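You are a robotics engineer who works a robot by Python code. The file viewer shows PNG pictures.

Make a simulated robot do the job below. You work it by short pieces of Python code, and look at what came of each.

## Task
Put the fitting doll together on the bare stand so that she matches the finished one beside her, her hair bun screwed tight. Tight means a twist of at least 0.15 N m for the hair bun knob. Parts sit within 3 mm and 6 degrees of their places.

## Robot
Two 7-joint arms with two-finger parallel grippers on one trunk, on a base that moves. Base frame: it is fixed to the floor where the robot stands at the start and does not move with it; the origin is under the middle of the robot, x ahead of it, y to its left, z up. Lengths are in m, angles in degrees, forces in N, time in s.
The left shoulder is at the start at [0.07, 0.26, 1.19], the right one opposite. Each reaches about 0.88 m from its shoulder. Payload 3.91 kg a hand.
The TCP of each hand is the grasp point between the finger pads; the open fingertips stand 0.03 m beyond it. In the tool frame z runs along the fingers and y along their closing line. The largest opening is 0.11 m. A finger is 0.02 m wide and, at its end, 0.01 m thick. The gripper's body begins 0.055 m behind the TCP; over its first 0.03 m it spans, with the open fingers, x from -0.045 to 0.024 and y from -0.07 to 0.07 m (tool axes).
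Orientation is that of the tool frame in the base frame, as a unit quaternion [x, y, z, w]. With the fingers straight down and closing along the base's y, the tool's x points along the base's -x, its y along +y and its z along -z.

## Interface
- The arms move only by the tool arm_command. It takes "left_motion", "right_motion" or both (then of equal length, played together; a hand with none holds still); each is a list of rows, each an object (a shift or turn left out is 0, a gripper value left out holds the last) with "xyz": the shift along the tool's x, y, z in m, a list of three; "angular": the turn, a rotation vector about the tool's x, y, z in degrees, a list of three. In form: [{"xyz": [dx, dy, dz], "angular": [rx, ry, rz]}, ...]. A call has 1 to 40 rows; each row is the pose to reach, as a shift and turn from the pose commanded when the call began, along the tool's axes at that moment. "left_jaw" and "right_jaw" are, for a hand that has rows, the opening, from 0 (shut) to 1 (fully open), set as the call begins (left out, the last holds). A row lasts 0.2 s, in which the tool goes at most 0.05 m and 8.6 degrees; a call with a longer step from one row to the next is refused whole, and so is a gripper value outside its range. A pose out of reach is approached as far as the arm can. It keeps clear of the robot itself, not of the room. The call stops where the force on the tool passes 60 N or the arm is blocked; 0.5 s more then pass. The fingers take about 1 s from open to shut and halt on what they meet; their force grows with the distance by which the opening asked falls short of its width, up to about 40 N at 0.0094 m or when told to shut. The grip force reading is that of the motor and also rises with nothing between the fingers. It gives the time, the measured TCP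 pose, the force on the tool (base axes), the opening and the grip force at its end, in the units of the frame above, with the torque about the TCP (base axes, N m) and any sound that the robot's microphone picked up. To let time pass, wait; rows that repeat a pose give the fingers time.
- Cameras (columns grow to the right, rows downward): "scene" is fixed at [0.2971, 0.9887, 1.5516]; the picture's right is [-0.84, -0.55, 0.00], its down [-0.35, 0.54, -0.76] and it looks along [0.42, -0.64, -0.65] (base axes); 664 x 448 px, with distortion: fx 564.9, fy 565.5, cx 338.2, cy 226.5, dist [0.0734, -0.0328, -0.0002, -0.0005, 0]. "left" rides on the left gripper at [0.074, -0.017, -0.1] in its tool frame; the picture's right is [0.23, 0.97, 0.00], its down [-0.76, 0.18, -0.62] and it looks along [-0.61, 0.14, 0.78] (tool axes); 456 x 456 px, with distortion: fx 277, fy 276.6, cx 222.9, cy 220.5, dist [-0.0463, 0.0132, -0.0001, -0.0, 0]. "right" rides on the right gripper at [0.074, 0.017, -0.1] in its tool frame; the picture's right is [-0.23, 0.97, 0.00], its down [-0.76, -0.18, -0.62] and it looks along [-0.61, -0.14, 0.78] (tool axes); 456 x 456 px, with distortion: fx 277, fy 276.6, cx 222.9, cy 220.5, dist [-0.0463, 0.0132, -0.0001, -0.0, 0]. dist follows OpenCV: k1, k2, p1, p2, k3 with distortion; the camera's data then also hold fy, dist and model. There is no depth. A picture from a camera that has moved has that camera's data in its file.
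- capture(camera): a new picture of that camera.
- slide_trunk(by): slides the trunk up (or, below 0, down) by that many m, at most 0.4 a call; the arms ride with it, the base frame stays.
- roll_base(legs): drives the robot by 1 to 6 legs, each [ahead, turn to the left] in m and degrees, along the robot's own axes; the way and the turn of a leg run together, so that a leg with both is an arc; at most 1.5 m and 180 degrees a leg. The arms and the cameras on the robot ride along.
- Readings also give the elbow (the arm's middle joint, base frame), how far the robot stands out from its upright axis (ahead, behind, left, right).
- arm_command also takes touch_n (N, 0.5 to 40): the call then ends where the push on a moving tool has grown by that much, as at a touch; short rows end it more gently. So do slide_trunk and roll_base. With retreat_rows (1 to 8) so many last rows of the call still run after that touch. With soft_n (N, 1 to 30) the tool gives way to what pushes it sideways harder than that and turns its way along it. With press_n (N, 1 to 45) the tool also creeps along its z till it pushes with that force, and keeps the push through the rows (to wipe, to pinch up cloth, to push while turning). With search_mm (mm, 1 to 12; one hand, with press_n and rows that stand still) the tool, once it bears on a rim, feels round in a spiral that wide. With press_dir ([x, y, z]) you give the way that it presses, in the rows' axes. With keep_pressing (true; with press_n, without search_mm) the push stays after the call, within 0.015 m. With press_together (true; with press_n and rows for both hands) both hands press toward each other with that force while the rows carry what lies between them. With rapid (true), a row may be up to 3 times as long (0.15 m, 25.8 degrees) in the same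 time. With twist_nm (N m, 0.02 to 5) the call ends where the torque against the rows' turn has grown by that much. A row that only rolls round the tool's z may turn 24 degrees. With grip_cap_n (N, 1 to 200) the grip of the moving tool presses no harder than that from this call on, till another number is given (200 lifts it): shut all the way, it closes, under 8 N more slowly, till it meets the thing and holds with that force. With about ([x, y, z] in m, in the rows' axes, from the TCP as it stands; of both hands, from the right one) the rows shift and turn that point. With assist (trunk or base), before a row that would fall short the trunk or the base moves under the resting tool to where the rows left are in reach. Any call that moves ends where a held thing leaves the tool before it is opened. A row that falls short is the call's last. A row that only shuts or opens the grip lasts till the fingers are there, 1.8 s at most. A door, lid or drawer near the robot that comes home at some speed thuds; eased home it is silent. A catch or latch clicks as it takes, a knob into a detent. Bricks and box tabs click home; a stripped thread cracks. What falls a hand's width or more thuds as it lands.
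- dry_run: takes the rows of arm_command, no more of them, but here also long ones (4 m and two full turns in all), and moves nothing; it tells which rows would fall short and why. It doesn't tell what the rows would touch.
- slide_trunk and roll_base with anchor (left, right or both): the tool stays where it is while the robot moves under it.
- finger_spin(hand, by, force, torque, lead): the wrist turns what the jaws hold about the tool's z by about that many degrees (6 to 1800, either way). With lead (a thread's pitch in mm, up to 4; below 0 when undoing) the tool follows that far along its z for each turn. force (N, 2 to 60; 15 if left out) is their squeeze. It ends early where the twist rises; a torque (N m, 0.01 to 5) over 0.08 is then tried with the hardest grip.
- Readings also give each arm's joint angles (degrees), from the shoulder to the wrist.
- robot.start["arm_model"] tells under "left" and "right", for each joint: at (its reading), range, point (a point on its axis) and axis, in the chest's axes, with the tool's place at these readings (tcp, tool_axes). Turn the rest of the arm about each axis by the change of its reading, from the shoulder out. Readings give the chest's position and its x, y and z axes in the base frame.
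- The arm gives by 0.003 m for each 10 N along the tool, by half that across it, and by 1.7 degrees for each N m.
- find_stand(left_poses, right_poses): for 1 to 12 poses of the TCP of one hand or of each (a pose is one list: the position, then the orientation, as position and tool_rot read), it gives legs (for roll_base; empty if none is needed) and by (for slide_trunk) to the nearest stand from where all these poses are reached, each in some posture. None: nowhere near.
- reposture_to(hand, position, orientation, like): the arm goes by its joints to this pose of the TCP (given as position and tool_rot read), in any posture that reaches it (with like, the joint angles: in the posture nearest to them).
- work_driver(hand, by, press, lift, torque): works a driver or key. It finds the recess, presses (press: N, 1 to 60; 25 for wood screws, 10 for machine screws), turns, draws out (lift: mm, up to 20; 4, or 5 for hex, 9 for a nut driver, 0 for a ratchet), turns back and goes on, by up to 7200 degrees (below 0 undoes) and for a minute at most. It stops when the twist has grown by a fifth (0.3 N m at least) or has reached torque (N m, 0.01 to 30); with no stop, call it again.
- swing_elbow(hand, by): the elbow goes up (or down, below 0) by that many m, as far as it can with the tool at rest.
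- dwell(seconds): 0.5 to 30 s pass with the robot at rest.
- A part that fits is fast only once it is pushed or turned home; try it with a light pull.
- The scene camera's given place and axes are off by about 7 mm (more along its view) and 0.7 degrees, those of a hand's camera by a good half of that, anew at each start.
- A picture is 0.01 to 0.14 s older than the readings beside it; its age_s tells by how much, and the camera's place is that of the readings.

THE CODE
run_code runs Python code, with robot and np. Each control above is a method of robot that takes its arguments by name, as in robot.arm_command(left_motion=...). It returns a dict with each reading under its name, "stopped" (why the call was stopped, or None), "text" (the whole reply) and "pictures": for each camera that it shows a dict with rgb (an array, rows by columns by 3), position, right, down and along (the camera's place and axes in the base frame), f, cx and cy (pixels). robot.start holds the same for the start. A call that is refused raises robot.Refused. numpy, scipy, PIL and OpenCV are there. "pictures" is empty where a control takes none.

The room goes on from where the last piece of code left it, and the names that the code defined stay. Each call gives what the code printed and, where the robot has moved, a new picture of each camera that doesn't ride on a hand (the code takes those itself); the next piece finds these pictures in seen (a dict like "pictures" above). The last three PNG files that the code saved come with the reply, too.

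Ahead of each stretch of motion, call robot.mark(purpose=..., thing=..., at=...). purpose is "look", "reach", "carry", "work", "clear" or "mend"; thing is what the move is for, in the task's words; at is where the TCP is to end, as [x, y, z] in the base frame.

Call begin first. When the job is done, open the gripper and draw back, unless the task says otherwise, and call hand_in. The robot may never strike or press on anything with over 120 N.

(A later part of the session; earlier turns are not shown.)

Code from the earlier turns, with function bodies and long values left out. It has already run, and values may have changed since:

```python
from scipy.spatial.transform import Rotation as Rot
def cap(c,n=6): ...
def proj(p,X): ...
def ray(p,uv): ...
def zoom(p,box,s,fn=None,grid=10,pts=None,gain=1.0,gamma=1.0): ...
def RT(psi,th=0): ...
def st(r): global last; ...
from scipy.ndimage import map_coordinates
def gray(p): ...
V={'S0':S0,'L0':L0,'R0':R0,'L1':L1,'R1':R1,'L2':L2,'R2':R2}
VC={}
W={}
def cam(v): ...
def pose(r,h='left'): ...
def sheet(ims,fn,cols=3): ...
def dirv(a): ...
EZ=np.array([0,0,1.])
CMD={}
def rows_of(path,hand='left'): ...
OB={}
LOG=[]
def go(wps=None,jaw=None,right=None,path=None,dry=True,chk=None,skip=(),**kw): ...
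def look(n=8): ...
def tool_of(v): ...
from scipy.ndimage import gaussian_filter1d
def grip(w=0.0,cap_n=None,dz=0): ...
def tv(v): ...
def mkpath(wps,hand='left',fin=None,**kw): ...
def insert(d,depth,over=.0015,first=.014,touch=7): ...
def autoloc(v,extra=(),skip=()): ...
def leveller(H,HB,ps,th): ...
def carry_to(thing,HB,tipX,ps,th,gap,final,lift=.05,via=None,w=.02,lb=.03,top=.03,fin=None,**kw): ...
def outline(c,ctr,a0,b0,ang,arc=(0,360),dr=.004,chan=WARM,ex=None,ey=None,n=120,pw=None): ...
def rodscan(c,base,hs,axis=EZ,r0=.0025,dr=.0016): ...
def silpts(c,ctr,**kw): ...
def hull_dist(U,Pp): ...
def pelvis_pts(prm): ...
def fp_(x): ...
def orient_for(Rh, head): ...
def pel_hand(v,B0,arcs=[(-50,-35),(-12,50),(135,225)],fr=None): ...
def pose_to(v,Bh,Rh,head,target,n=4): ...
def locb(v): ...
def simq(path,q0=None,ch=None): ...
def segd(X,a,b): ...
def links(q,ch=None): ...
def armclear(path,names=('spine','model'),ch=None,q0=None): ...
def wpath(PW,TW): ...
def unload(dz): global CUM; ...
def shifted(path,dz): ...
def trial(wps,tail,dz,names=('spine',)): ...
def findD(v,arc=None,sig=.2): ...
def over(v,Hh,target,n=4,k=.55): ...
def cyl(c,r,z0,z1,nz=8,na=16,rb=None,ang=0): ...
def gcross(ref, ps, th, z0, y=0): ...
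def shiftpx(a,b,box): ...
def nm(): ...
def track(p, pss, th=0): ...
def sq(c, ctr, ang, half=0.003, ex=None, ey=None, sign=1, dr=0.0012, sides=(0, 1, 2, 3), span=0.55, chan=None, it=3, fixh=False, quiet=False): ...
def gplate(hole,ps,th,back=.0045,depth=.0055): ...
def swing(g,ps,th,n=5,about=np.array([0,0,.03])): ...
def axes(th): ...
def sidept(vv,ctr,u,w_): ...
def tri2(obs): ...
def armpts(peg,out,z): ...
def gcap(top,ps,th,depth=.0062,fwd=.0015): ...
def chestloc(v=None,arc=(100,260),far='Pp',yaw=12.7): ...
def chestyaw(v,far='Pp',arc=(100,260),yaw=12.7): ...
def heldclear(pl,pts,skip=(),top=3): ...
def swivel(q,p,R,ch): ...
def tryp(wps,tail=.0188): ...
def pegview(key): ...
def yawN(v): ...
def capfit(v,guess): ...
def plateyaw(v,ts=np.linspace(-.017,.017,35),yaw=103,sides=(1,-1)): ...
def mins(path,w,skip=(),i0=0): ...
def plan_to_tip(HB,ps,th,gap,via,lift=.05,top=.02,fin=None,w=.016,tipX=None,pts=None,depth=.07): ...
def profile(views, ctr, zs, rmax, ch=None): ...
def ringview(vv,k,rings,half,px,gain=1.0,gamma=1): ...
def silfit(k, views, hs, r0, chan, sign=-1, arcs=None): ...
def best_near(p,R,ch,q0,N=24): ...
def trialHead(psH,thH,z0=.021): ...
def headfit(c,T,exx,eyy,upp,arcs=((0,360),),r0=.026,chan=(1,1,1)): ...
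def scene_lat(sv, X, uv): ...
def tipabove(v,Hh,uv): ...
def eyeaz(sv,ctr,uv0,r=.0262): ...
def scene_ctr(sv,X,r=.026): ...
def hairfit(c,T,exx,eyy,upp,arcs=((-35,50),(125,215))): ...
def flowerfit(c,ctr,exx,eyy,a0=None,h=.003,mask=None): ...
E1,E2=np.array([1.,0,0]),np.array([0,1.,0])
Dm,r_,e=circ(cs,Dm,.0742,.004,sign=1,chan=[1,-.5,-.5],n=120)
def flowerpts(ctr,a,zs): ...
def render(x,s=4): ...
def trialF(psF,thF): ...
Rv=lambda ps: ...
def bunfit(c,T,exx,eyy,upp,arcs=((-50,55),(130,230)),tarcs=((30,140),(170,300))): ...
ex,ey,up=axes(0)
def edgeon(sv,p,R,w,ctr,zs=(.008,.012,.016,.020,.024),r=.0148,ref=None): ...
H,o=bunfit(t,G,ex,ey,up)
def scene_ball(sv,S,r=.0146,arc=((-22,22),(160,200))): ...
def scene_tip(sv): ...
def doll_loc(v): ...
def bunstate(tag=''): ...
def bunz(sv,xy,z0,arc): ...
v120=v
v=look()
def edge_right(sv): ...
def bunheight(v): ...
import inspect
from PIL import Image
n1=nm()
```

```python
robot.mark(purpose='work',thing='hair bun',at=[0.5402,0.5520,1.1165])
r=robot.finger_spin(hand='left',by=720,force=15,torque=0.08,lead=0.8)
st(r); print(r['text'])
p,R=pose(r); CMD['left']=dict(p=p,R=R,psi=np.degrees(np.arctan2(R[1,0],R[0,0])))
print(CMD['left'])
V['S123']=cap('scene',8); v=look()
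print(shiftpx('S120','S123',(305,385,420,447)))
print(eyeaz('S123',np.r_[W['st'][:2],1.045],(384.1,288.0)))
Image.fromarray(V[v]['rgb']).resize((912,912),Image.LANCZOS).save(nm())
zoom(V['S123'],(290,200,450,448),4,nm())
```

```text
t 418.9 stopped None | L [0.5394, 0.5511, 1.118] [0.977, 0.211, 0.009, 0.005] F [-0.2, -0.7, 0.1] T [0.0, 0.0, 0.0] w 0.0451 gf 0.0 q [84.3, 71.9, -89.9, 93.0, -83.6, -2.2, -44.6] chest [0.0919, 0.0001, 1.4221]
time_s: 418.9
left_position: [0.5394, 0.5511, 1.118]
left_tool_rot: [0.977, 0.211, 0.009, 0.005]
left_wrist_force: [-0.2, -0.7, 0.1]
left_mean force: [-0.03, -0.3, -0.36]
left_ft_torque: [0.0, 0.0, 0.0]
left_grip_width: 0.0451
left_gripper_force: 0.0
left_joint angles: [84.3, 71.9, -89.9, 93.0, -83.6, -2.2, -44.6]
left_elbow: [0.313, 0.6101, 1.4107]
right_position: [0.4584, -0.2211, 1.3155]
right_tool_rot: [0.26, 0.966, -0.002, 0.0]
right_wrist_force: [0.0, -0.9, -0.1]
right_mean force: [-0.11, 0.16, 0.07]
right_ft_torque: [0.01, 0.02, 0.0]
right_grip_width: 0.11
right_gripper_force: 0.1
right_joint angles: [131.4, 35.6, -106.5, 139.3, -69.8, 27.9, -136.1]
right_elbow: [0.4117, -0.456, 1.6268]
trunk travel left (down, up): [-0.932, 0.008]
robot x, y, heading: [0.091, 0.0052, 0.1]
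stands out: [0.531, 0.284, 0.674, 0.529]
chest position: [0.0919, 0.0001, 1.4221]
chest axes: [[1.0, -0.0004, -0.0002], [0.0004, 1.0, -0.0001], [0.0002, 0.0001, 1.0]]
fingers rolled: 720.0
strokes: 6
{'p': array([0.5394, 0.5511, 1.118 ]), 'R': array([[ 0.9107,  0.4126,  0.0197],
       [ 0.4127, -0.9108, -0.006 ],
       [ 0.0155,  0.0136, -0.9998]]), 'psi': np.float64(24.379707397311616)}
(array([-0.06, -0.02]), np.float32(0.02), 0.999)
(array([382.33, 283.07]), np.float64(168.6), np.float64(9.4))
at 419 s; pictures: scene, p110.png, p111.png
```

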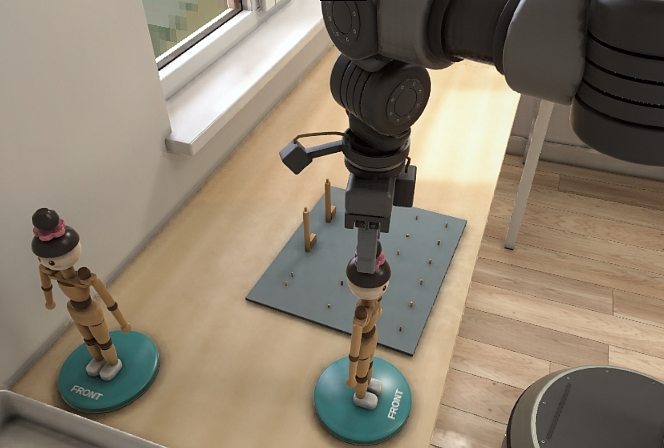

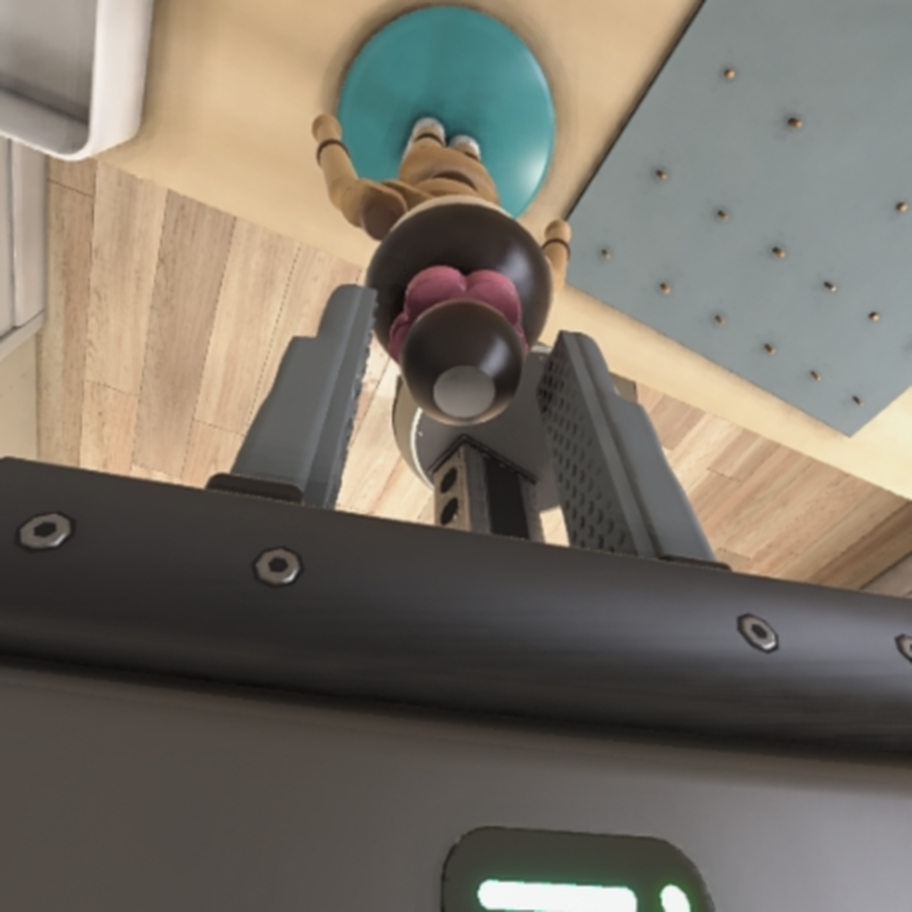

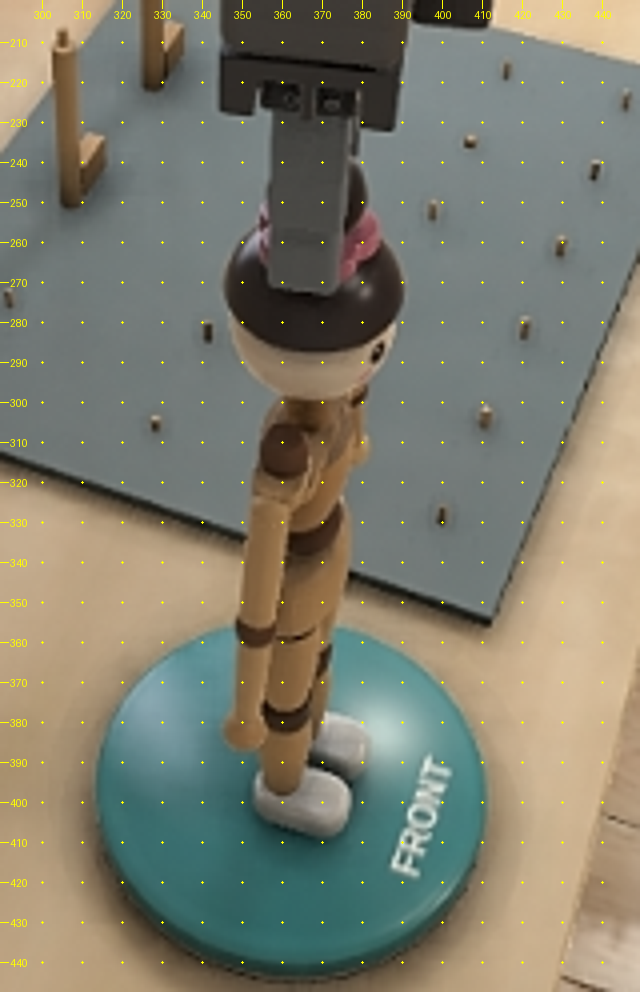

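```python
for vv in ('L120','L121',v):
    try:
        c=cam(vv); t=tv(vv); T,o=bunfit(t,H,ex,ey,up); print(vv,'T tool mm',np.round(T*1e3,2),o, V[vv]['read']['left_position'],V[vv]['read']['left_tool_rot'])
        bunheight(vv)
    except Exception as e: print(vv,'err',e)
for s_ in ('S120','S121','S122','S123'):
    try: bunz(s_,W['st'][:2],1.098,[(-15,38)])
    except Exception as e: print(s_,'err',e)
print(shiftpx('S121','S123',(346,272,392,300)), shiftpx('S121','S123',(346,302,385,345)))
sheet([zoom(V[s_],(340,225,400,305),8,None) for s_ in ('S121','S123')],nm()) if False else None
```

```text
top r 7.19 e 0.04; ball r 14.48 e 0.06; centre offset ahead -0.12 left 0.05
L120 err 'left_position'
top r 7.13 e 0.04; ball r 14.53 e 0.07; centre offset ahead -0.10 left 0.10
L121 err 'left_position'
top r 7.13 e 0.00; ball r 14.57 e 0.06; centre offset ahead -0.25 left 0.14
L122 err 'left_position'
S120 bun centre z 1.0991 lateral 0.58 e 0.13
S121 bun centre z 1.0975 lateral 0.61 e 0.14
S122 bun centre z 1.0975 lateral 0.61 e 0.14
S123 bun centre z 1.0966 lateral 0.55 e 0.09
(array([-0.02,  0.05]), np.float32(-0.16), 0.995) (array([-0.04,  0.01]), np.float32(-0.03), 0.998)
at 419 s; pictures: none, as the robot has not moved
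```

```python
for vv in ('L120','L121',v):
    c=cam(vv); t=tv(vv); T,o=bunfit(t,H,ex,ey,up); print(vv,'T tool mm',np.round(T*1e3,2), vv in VC, V[vv]['last']['left_position'],V[vv]['last']['left_tool_rot'])
    bunheight(vv)
print(H,ex,ey,up)
sheet([zoom(V[s_],(340,225,400,305),8,None,grid=0,gain=1.5) for s_ in ('S120','S121','S123')],nm())
sheet([zoom(V[s_],(180,110,290,220),6,None,grid=0,gain=1.5) for s_ in ('L120','L121',v)],nm())
```

```text
top r 7.19 e 0.04; ball r 14.48 e 0.06; centre offset ahead -0.12 left 0.05
L120 T tool mm [0.48 0.17 9.2 ] True [0.5391, 0.5509, 1.1201] [0.976, 0.217, 0.0, 0.001]
top r 7.19 e 0.04; ball r 14.48 e 0.06; centre offset ahead -0.12 left 0.05
flower [-0.33  0.22 67.64  9.51  9.72] mod72 67.6 e 0.08 60
L120 bun top z on the axis 1.1121
top r 7.13 e 0.04; ball r 14.53 e 0.07; centre offset ahead -0.10 left 0.10
L121 T tool mm [0.1  0.39 9.2 ] True [0.5404, 0.5513, 1.1179] [0.976, 0.217, 0.002, 0.005]
top r 7.13 e 0.04; ball r 14.53 e 0.07; centre offset ahead -0.10 left 0.10
flower [-0.36  0.13 67.86  9.49  9.68] mod72 67.9 e 0.08 60
L121 bun top z on the axis 1.1114
top r 7.13 e 0.00; ball r 14.57 e 0.06; centre offset ahead -0.25 left 0.14
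L122 T tool mm [-0.56  0.6   9.2 ] False [0.5394, 0.5511, 1.118] [0.977, 0.211, 0.009, 0.005]
top r 7.13 e 0.00; ball r 14.57 e 0.06; centre offset ahead -0.25 left 0.14
flower [-0.02 -0.54 67.68  9.58  9.57] mod72 67.7 e 0.08 60
L122 bun top z on the axis 1.1104
[0.0003 0.0002 0.0092] [1. 0. 0.] [ 0. -1.  0.] [ 0.  0. -1.]
at 419 s; pictures: p112.png, p113.png
```

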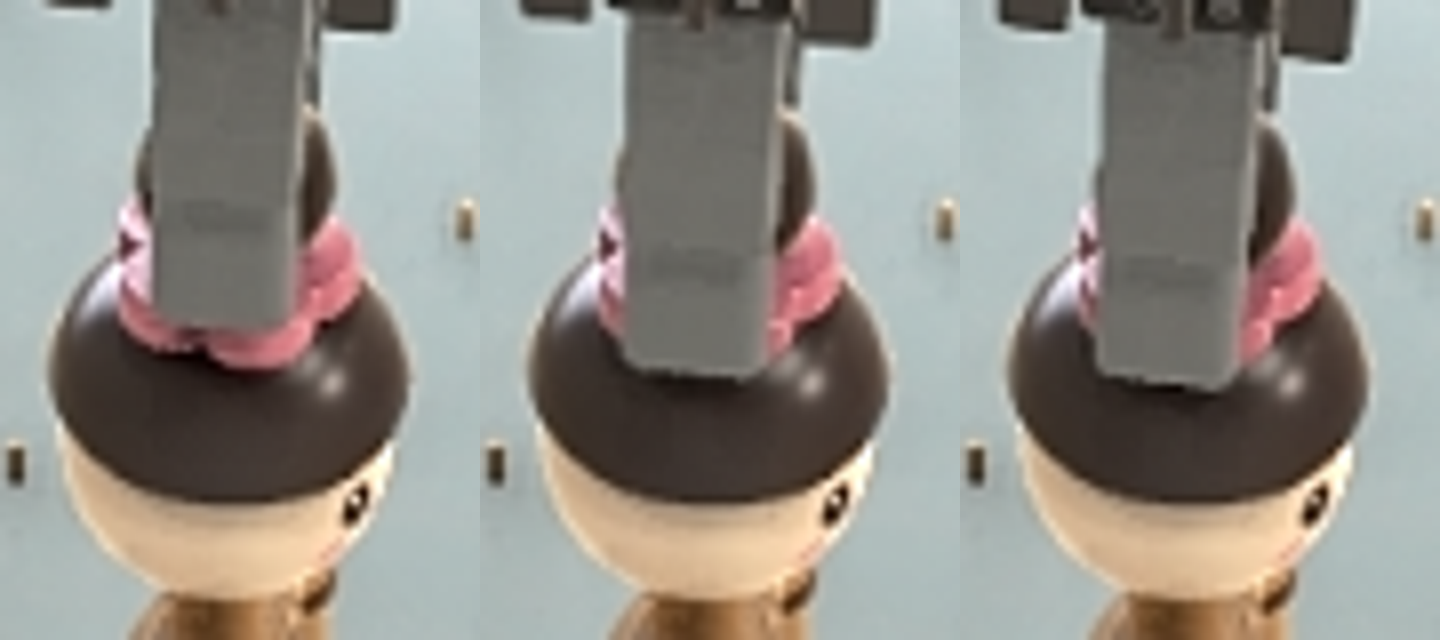

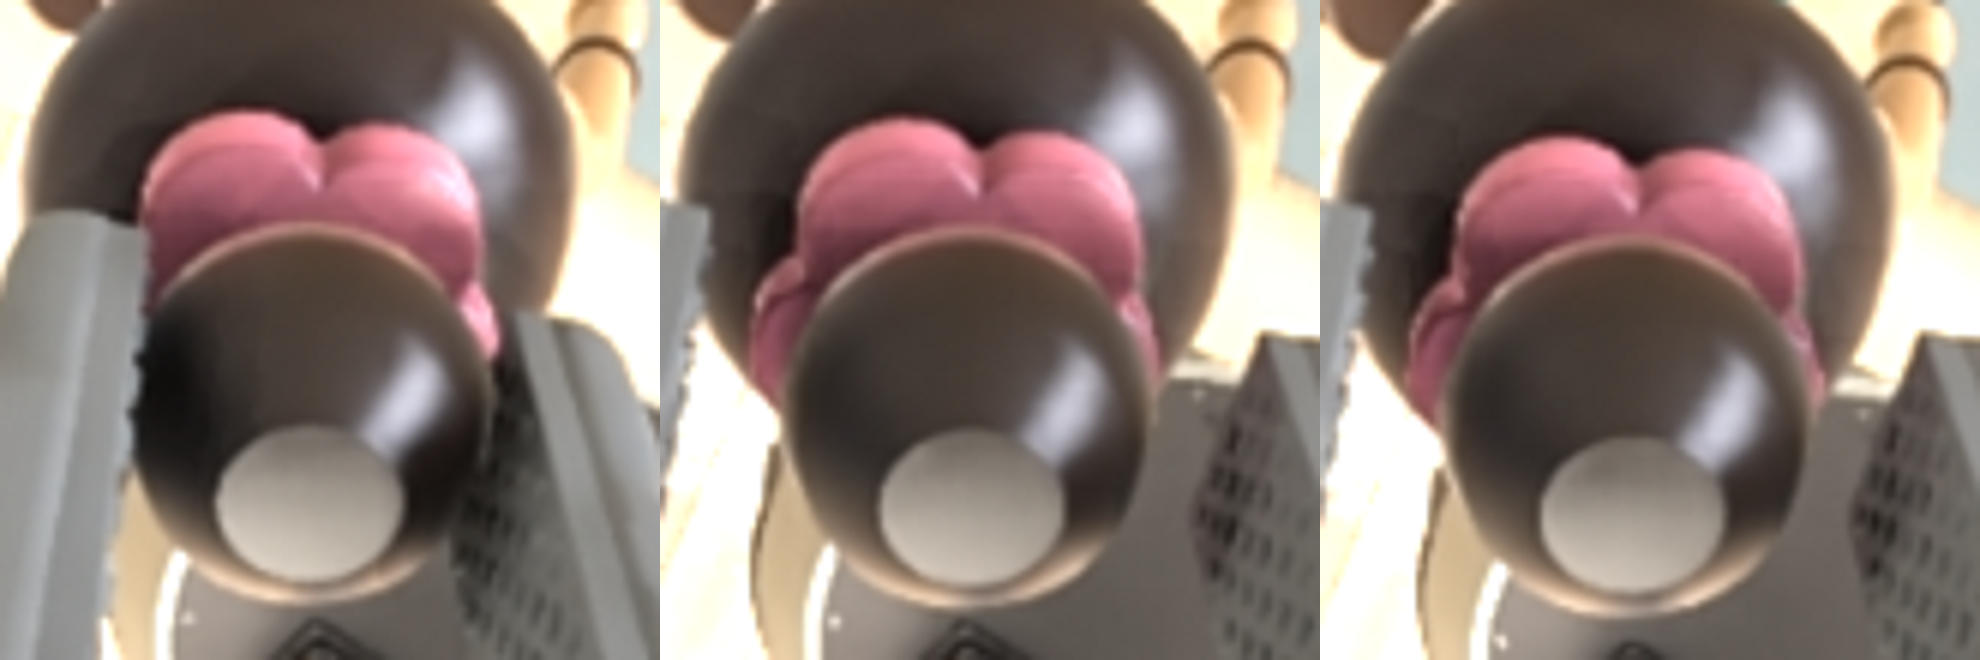

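```python
doll_loc(v); bunheight(v)
for vv in ('L120','L121',v):
    p,R=tool_of(vv); print(vv,np.round(p,4),'z axis',np.round(R[:,2],4),'lean %.2f'%np.degrees(np.arccos(-R[2,2])), 'bun centre in tool mm',np.round(R.T@(np.r_[W['st'][:2],1.0968]-p)*1e3,2))
bunz('S123',np.array([0.9086,0.7264]),1.097,[(-15,38)])
```

```text
disc L122 28 [ 0.05 -1.05  0.  ] r 74.79 e 0.09
hair rim [0.43 0.01 0.  ] 27.79 0.05
loc L122 [-0.32  0.64  0.13  0.02 -0.01 -0.  ] {'disc': [-0.1, -0.3], 'hairD': [-0.1, 0.1]}
top r 7.13 e 0.00; ball r 14.57 e 0.06; centre offset ahead -0.25 left 0.14
flower [-0.43  0.08 67.55  9.55  9.67] mod72 67.6 e 0.09 60
L122 bun top z on the axis 1.1101
L120 [0.5394 0.552  1.1211] z axis [ 0.0019 -0.0013 -1.    ] lean 0.13 bun centre in tool mm [ 0.66  0.24 24.29]
L121 [0.5393 0.552  1.1196] z axis [ 0.0082 -0.0072 -0.9999] lean 0.62 bun centre in tool mm [ 0.7   0.15 22.81]
L122 [0.5398 0.5526 1.1186] z axis [ 0.021  -0.0044 -0.9998] lean 1.23 bun centre in tool mm [-0.26  0.44 21.79]
S123 bun centre z 1.0963 lateral 0.67 e 0.12
at 419 s; pictures: none, as the robot has not moved
```

```python
robot.mark(purpose='work',thing='hair bun',at=[0.5402,0.5520,1.1175])
r=robot.finger_spin(hand='left',by=720,force=15,torque=0.08,lead=0.7)
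st(r); print(r['text'].split('chest axes')[1])
p,R=pose(r); CMD['left']=dict(p=p,R=R,psi=np.degrees(np.arctan2(R[1,0],R[0,0])))
print(CMD['left'])
V['S124']=cap('scene',8); v=look()
print('stand',shiftpx('S120','S124',(305,385,420,447)),'head',shiftpx('S121','S124',(346,276,392,300)),'chest',shiftpx('S121','S124',(346,302,385,345)))
Image.fromarray(V[v]['rgb']).resize((912,912),Image.LANCZOS).save(nm())
zoom(V['S124'],(290,200,450,448),4,nm())
doll_loc(v); bunheight(v)
```

```text
t 448.4 stopped the twist at the wrist rose to the torque asked for | L [0.5388, 0.5508, 1.1159] [0.985, -0.174, 0.012, 0.001] F [-1.2, 0.2, -0.1] T [0.0, -0.01, 0.0] w 0.0452 gf 0.1 q [81.1, 71.8, -85.7, 92.7, -84.7, -3.1, -89.5] chest [0.0919, 0.0002, 1.4221]
: [[1.0, -0.0004, -0.0002], [0.0004, 1.0, -0.0002], [0.0002, 0.0002, 1.0]]
fingers rolled: 257.0
strokes: 4
stopped: the twist at the wrist rose to the torque asked for
{'p': array([0.5388, 0.5508, 1.1159]), 'R': array([[ 0.9392, -0.3426,  0.0233],
       [-0.3425, -0.9395, -0.0061],
       [ 0.024 , -0.0022, -0.9997]]), 'psi': np.float64(-20.037383622141903)}
stand (array([-0.08, -0.02]), np.float32(0.02), 0.999) head (array([-1.11,  0.1 ]), np.float32(2.68), 0.986) chest (array([-0.08, -0.01]), np.float32(0.01), 0.998)
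disc L123 40 [ 1.74 -0.04  0.  ] r 74.53 e 0.05
hair rim [ 1.05 -0.36  0.  ] 27.45 0.09
loc L123 [-1.8   0.28  1.01 -0.02 -0.01 -0.  ] {'disc': [0.1, -0.1], 'hairD': [-0.2, 0.6]}
top r 7.19 e 0.05; ball r 14.85 e 0.12; centre offset ahead -0.31 left -0.00
flower [ 0.05  0.41 58.6   9.84  9.11] mod72 58.6 e 0.04 60
L123 bun top z on the axis 1.1095
at 448 s; pictures: scene, p114.png, p115.png
```

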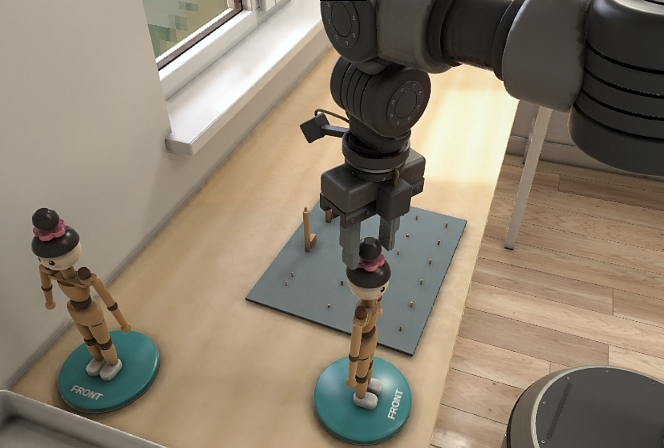

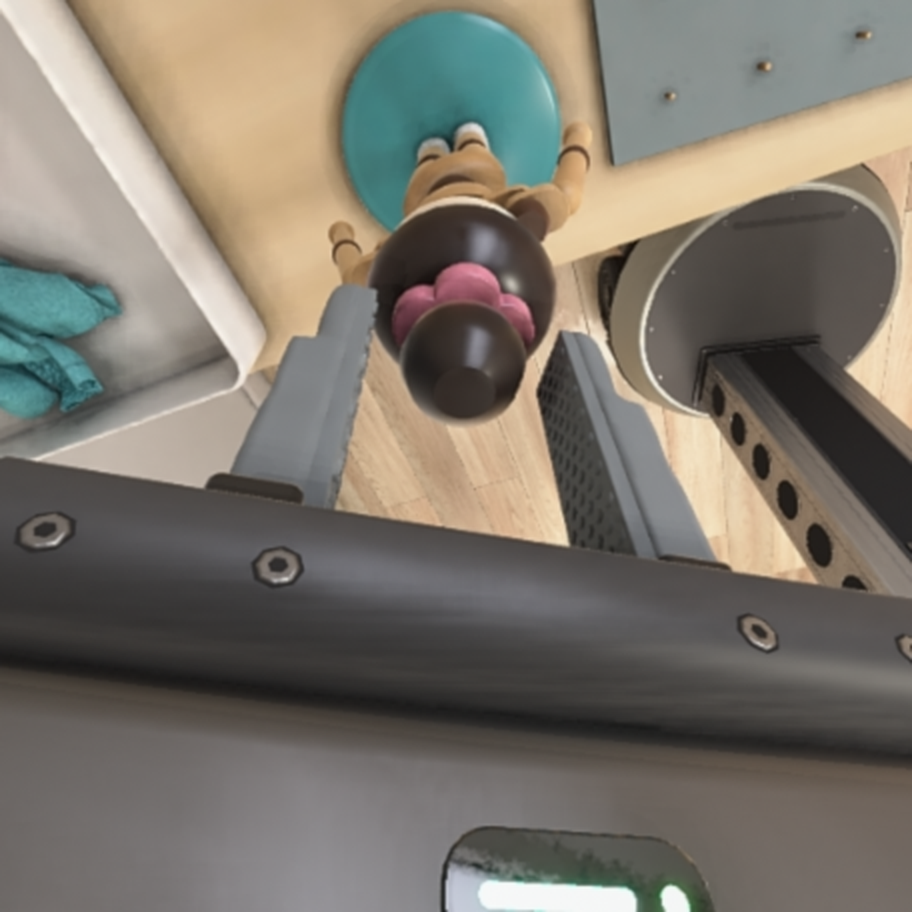

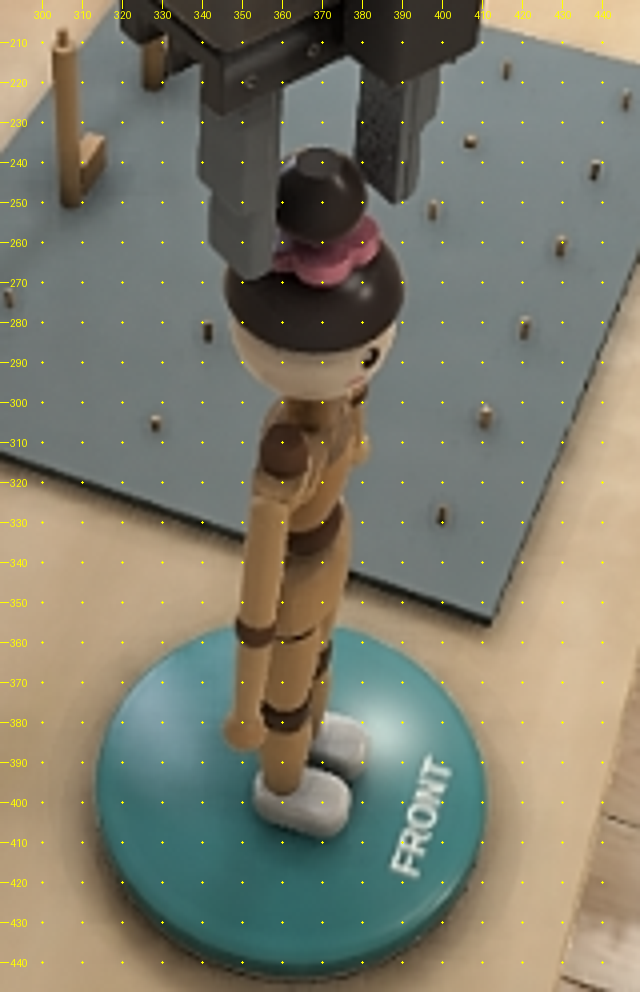

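```python
ctr=np.r_[W['st'][:2],1.045]
def eyefit(sv,uv0,rad=3.2):
    g=gray(V[sv]).astype(float); u0,v0=uv0
    for it in range(8):
        yy,xx=np.mgrid[int(v0)-6:int(v0)+7,int(u0)-6:int(u0)+7]; I=g[yy,xx]; m=((xx-u0)/(rad*.8))**2+((yy-v0)/(rad*1.1))**2<1
        w=np.clip(np.percentile(I[m],85)-I,0,None)**2*m; u0=(w*xx).sum()/w.sum(); v0=(w*yy).sum()/w.sum()
    c=cam(sv); d=ray(c,np.array([u0,v0])); d/=np.linalg.norm(d); o=c['position']-ctr; b=o@d; t_=-b-np.sqrt(b*b-o@o+.0262**2); X=o+t_*d
    return np.round([u0,v0],2),round(np.degrees(np.arctan2(X[1],X[0]))%360,1),round(X[2]*1e3,1)
for s_,u in (('S115',(384,288)),('S120',(384,288)),('S123',(384,288)),('S124',(382,289))): print(s_,eyefit(s_,u))
p,R=tool_of(v); print('tool',np.round(p,4),np.round(R[:,2],4))
c=cam('S124'); w=.0452/2
pts=[p+R@np.array([sx*.01,sy*yy,.03]) for sy in(1,-1) for yy in (w,w+.01) for sx in(1,-1)]
uv=proj(c,np.array(pts))
sheet([zoom(V['S123'],(335,225,405,305),9,None,grid=0,gain=1.5),zoom(V['S124'],(335,225,405,305),9,None,grid=0,gain=1.5,pts=uv),zoom(V['S124'],(20,200,90,280),9,None,grid=0,gain=1.5)],nm())
bunz('S124',W['st'][:2],1.097,[(-15,38)])
zoom(V[v],(160,50,310,220),6,nm(),grid=0,gain=1.4)
```

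```text
S115 (array([383.98, 287.81]), np.float64(172.5), np.float64(0.9))
S120 (array([383.98, 287.81]), np.float64(172.5), np.float64(0.9))
S123 (array([383.94, 287.81]), np.float64(172.4), np.float64(1.0))
S124 (array([382.4 , 289.17]), np.float64(166.0), np.float64(0.8))
tool [0.5396 0.553  1.1163] [ 0.0238 -0.0067 -0.9997]
S124 bun centre z 1.0934 lateral 0.76 e 0.23
at 448 s; pictures: p116.png, p117.png
```

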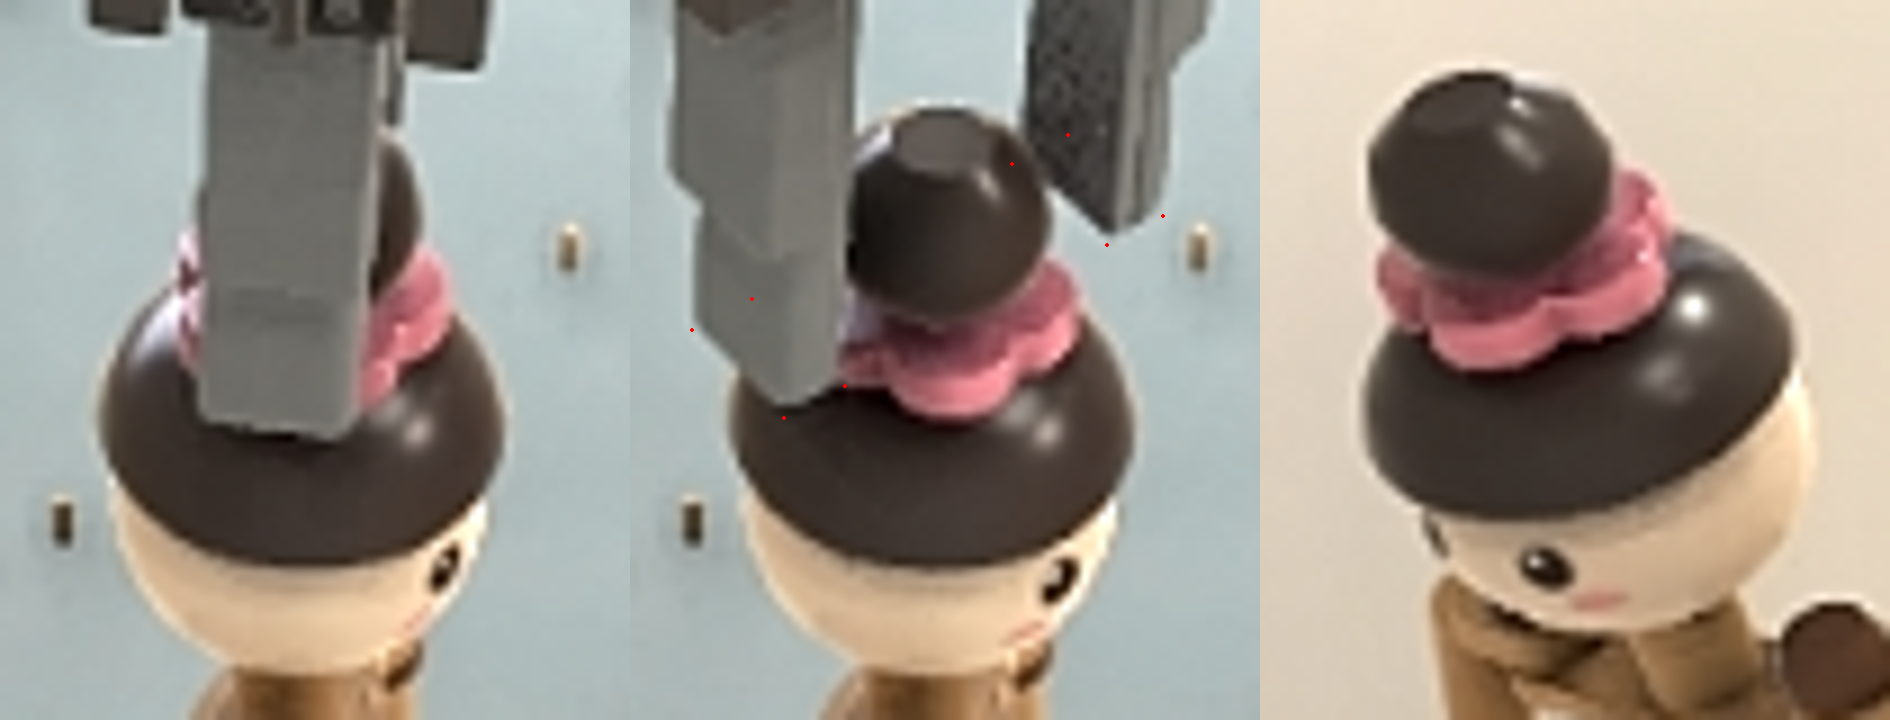

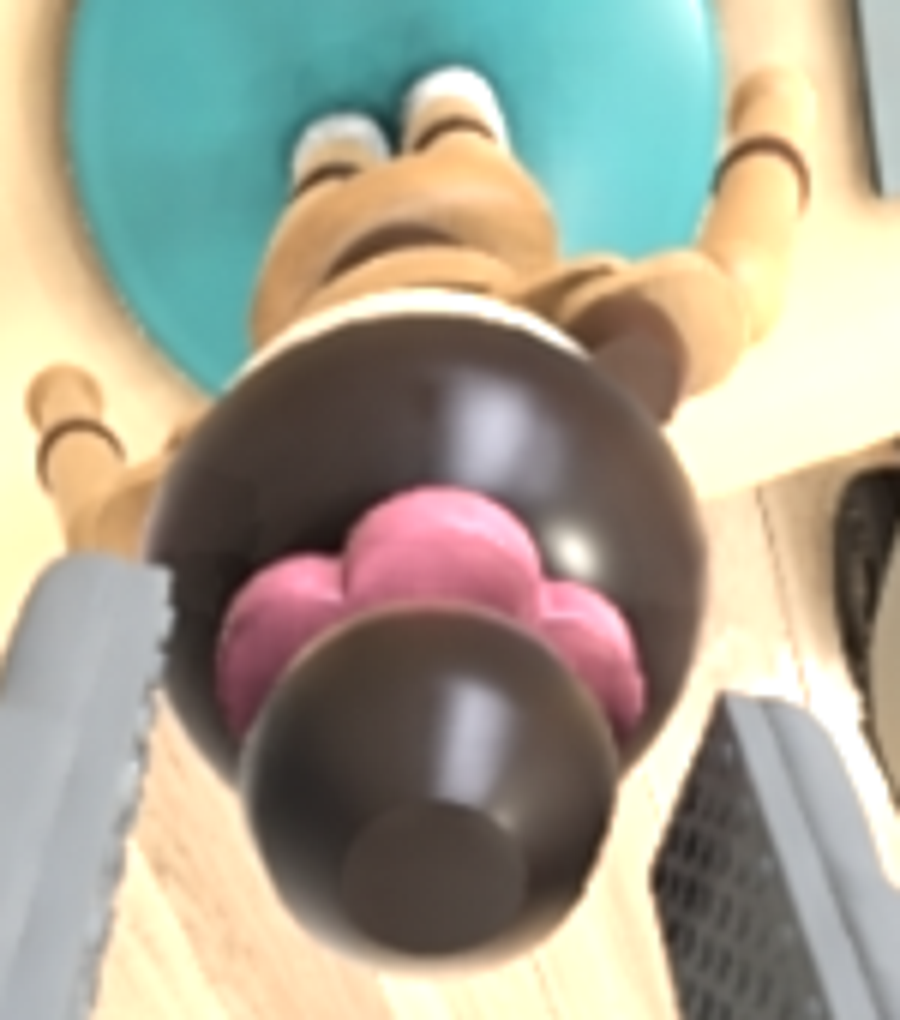

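```python
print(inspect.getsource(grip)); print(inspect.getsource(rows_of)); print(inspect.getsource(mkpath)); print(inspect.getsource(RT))
t=tv(v); T,o=bunfit(t,H,ex,ey,up); print(np.round(T*1e3,2),np.round(o*1e3,2))
print([ (r_['time_s'],r_['left_ft_torque']) for r_ in LOG[-12:]])
for k in OB: print(k,OB[k])
```

```text
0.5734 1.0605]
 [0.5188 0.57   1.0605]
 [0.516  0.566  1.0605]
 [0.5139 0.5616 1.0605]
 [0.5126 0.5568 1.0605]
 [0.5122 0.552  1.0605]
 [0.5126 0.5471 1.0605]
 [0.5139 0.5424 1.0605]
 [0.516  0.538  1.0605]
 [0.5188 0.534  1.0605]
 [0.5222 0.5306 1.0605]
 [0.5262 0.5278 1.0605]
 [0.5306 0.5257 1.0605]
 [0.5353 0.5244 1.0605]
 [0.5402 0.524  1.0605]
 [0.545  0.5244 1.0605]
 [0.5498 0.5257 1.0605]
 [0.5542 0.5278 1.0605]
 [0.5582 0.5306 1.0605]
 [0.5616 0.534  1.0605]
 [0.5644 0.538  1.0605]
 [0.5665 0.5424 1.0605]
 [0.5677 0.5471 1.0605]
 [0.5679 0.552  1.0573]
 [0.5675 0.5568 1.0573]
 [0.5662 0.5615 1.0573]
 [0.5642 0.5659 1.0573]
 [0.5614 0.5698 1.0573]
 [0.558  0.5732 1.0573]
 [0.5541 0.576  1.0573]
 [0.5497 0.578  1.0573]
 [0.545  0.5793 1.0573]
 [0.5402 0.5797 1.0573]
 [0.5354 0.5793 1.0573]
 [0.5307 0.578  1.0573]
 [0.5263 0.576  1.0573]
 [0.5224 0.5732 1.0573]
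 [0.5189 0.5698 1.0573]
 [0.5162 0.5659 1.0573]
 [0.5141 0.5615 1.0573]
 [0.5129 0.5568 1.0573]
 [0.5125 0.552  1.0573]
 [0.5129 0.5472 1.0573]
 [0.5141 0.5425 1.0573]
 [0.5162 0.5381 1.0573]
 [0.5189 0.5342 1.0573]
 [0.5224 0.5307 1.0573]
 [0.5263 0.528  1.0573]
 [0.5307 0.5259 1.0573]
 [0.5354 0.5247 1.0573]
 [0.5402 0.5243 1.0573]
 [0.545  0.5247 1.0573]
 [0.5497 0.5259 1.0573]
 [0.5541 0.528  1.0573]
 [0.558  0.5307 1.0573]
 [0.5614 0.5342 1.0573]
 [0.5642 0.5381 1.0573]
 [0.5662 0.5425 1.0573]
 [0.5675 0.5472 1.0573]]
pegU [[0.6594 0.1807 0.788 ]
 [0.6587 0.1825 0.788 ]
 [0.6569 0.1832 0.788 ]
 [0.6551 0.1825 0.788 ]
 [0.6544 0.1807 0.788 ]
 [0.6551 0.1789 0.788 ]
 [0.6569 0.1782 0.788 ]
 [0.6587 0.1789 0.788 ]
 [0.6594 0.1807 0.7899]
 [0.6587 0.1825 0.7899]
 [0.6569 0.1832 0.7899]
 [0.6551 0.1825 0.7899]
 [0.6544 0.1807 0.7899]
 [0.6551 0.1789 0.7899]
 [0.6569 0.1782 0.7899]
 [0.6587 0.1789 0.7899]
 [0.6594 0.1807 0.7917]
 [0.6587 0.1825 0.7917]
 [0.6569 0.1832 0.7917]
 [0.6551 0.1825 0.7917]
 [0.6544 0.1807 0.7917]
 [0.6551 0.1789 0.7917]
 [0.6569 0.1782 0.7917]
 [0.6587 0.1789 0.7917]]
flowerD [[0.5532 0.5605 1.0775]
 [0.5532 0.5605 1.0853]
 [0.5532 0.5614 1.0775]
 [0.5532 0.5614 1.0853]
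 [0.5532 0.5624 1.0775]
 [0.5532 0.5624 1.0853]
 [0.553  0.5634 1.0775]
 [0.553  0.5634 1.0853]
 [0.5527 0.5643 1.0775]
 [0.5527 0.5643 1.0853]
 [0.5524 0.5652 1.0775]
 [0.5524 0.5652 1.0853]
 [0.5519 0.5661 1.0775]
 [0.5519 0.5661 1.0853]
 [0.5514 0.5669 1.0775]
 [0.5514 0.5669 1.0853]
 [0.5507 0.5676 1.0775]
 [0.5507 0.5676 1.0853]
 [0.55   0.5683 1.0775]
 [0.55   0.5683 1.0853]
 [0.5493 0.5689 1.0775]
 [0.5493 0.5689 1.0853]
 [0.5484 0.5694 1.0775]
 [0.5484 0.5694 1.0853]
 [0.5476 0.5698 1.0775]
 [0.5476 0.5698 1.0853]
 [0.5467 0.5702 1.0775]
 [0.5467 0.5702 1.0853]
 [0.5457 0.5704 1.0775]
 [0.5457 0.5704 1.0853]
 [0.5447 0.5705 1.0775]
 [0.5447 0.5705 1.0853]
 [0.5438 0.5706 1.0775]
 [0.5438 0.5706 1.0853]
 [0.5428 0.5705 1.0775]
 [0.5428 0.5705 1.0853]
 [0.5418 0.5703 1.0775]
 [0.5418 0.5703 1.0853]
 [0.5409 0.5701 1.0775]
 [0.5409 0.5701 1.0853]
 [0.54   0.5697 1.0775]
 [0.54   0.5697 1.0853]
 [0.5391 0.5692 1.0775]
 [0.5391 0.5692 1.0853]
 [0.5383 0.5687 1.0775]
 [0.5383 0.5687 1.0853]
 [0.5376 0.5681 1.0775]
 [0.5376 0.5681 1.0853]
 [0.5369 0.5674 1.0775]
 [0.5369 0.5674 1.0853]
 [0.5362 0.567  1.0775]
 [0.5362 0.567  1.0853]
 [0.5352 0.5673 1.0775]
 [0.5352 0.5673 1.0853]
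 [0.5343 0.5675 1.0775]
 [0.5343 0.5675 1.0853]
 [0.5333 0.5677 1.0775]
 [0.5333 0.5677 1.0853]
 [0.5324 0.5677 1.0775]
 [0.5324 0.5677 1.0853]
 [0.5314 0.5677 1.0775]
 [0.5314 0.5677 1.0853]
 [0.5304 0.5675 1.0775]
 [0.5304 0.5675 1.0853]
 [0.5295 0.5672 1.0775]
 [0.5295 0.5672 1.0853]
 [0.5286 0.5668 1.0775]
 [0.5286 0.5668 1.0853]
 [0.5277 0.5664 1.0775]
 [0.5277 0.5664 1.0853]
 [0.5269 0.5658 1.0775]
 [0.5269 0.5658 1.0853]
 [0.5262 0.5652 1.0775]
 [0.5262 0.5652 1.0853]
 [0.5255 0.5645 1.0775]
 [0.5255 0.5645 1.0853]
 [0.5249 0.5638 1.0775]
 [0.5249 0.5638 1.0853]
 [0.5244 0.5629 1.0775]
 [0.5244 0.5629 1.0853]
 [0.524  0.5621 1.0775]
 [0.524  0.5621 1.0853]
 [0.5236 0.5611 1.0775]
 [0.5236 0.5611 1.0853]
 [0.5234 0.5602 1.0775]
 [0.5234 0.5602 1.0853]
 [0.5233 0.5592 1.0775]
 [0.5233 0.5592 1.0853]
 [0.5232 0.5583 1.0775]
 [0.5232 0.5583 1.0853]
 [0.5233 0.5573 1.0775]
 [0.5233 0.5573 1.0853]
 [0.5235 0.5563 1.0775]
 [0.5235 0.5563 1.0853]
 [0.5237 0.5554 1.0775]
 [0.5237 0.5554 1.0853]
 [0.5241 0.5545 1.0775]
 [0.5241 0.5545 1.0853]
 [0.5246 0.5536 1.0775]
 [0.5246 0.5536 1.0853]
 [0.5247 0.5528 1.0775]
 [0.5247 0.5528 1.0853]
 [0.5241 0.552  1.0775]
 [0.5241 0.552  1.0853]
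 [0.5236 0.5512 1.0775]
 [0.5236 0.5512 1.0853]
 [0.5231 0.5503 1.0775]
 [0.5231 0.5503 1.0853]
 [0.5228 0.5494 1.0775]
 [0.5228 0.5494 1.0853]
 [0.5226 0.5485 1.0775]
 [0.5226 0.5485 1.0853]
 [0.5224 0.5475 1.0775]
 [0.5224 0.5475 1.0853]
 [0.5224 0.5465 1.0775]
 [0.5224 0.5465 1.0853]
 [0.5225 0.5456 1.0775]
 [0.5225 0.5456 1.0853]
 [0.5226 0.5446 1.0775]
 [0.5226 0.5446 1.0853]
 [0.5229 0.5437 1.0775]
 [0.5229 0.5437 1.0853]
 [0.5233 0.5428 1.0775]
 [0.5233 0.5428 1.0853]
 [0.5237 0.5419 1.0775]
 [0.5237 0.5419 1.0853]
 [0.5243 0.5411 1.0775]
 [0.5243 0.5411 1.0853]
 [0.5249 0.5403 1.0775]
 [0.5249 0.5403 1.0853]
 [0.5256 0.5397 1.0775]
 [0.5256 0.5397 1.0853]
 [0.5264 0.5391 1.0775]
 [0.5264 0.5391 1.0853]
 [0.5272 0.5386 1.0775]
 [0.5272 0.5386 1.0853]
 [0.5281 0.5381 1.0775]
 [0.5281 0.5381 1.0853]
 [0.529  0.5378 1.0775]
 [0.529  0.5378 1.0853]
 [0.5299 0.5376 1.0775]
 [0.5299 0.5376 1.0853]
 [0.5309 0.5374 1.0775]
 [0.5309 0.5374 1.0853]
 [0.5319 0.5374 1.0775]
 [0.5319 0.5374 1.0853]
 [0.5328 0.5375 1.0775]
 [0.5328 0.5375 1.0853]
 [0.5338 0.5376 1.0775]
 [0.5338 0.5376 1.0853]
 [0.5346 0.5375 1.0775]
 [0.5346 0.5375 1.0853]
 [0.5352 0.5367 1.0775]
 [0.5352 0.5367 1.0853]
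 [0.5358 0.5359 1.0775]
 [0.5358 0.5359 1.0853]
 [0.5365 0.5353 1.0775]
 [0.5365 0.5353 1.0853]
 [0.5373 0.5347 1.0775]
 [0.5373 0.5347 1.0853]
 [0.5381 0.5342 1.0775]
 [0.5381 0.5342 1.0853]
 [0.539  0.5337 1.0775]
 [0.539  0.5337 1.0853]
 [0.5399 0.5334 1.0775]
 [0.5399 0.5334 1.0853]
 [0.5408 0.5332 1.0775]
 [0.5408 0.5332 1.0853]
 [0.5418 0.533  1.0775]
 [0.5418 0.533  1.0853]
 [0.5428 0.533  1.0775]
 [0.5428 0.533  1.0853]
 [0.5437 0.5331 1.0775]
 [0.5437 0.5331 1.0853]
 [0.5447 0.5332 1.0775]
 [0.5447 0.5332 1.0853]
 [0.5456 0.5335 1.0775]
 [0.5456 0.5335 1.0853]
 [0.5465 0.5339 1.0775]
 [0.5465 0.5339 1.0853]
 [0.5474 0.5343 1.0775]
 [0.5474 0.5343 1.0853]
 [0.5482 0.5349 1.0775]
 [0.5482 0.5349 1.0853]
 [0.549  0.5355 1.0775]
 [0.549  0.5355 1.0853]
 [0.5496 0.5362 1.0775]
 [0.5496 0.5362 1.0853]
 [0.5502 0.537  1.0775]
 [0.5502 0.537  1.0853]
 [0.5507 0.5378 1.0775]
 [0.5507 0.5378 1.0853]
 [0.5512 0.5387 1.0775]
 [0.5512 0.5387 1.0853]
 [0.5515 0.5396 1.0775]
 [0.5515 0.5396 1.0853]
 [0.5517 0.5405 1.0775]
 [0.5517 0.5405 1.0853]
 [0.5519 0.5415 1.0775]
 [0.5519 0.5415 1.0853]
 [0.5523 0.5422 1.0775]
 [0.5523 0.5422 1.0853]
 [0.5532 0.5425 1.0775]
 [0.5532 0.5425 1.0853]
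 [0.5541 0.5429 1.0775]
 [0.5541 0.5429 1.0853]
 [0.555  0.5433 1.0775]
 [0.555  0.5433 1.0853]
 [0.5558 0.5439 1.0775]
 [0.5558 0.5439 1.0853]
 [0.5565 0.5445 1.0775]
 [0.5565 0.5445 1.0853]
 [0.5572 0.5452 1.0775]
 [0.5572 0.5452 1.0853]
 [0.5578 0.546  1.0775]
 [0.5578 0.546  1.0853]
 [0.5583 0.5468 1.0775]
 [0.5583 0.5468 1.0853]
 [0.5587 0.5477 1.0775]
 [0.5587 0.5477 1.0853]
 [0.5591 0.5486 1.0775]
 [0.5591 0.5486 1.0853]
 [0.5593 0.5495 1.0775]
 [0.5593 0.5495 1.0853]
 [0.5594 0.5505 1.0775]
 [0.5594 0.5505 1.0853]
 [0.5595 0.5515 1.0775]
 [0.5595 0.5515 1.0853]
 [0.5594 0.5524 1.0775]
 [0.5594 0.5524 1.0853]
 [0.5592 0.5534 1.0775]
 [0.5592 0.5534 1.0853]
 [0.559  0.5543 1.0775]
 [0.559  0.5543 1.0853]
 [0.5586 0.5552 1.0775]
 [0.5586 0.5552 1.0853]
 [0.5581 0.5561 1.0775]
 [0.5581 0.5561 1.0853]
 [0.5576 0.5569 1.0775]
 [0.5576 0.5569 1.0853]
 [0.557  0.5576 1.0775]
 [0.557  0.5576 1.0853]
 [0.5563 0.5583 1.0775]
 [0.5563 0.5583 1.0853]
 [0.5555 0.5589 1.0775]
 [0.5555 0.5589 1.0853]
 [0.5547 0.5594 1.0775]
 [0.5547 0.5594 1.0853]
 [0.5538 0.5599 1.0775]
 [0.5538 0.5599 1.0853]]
at 448 s; pictures: none, as the robot has not moved
```

```python
t=tv(v); T,o=bunfit(t,H,ex,ey,up); print(np.round(T*1e3,2),np.round(o*1e3,2))
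print([ (r_['time_s'],r_['left_ft_torque']) for r_ in LOG[-12:]])
print(list(OB))
```

```text
top r 7.19 e 0.05; ball r 14.85 e 0.12; centre offset ahead -0.31 left -0.00
[-0.94  0.8   9.2 ] [-0.31  0.    0.  ]
[(313.8, [-0.03, 0.0, -0.03]), (316.9, [0.01, -0.01, -0.02]), (318.5, [0.0, 0.01, -0.03]), (319.7, [0.01, -0.01, 0.0]), (320.8, [0.03, 0.02, 0.0]), (322.2, [-0.02, -0.02, 0.0]), (322.8, [-0.01, 0.01, -0.03]), (329.3, [-0.02, 0.03, 0.02]), (330.3, [-0.01, 0.0, 0.03]), (331.3, [-0.02, 0.02, 0.0]), (335.0, [0.02, -0.03, 0.01]), (337.2, [-0.01, 0.0, 0.02])]
['arm1post', 'arm2post', 'r1', 'r2', 'model', 'pegs', 'shoeB', 'shoeA', 'shinA', 'shinB', 'kneeA', 'kneeB', 'thighA', 'bin', 'thighB', 'spine', 'hips', 'waistb', 'chestD', 'pegB', 'pegA', 'armN', 'capN', 'armP', 'capP', 'neckD', 'headD', 'hairD', 'pegU', 'flowerD']
at 448 s; pictures: none, as the robot has not moved
```

```python
def roll_path(deg,n,dz=0):
    c=CMD['left']; return [(c['p']+c['R'][:,2]*dz*i/n,c['R']@Rot.from_rotvec([0,0,np.radians(deg*i/n)]).as_matrix(),c['psi']-deg*i/n) for i in range(1,n+1)]
robot.mark(purpose='work',thing='hair bun',at=np.round(CMD['left']['p'],4).tolist())
r=grip(0.0,25)
psi0=np.degrees(np.arctan2(pose(r)[1][1,0],pose(r)[1][0,0])); j70=r['left_joint angles'][6]
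r=go(path=roll_path(24,32),dry=False,twist_nm=0.2)
psi1=np.degrees(np.arctan2(pose(r)[1][1,0],pose(r)[1][0,0])); print('turned',psi0-psi1,'j7',j70,r['left_joint angles'][6])
V['S125']=cap('scene',8); v=look()
print('stand',shiftpx('S120','S125',(305,385,420,447)),'chest',shiftpx('S121','S125',(346,302,385,345)),'eye',eyefit('S125',(382,289)))
sheet([zoom(V[s_],(335,225,405,305),9,None,grid=0,gain=1.5) for s_ in('S124','S125')],nm())
zoom(V[v],(160,50,310,220),5,nm(),grid=0,gain=1.4)
flowerfit(cam(v),np.r_[W['st'][:2],1.0785],E1,E2,a0=55,mask=lambda a:np.abs((a-CMD['left']['psi']+180)%360-180)<50)
```

```text
t 449.8 stopped None | L [0.5384, 0.5508, 1.1155] [0.985, -0.174, 0.011, 0.002] F [-1.7, -1.1, 0.1] T [-0.01, -0.02, -0.02] w 0.029 gf 23.6 q [81.1, 71.8, -85.8, 92.7, -84.7, -3.0, -89.6] chest [0.0919, 0.0002, 1.422]
  >> ["left joints allow a turn about the tool's z of: [80.0, -260.0]"]
   read-cmd mm [-0.4  0.  -0.4] deg [-0.09  0.13 -0.  ] rows 1
t 457.0 stopped None | L [0.5407, 0.5523, 1.1164] [0.927, -0.375, 0.01, -0.001] F [-1.1, 1.4, 0.2] T [-0.02, 0.12, 0.0] w 0.029 gf 23.3 q [98.1, 71.0, -110.7, 94.0, -75.6, 1.5, -111.2] chest [0.0926, 0.001, 1.4239]
  >> ["left joints allow a turn about the tool's z of: [60.0, -280.0]"]
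   read-cmd mm [1.9 1.5 0.5] deg [ 0.03  0.23 -0.01] rows 32
turned 24.018662558990254 j7 -89.6 -111.2
stand (array([-3.53,  1.03]), np.float32(5.71), 0.963) chest (array([-3.57,  0.5 ]), np.float32(-0.52), 0.787) eye (array([381.52, 283.75]), np.float64(165.1), np.float64(9.3))
flower [ 1.77  0.84 38.02  9.8   9.11] mod72 38.0 e 0.04 50
at 457 s; pictures: scene, p118.png, p119.png
```

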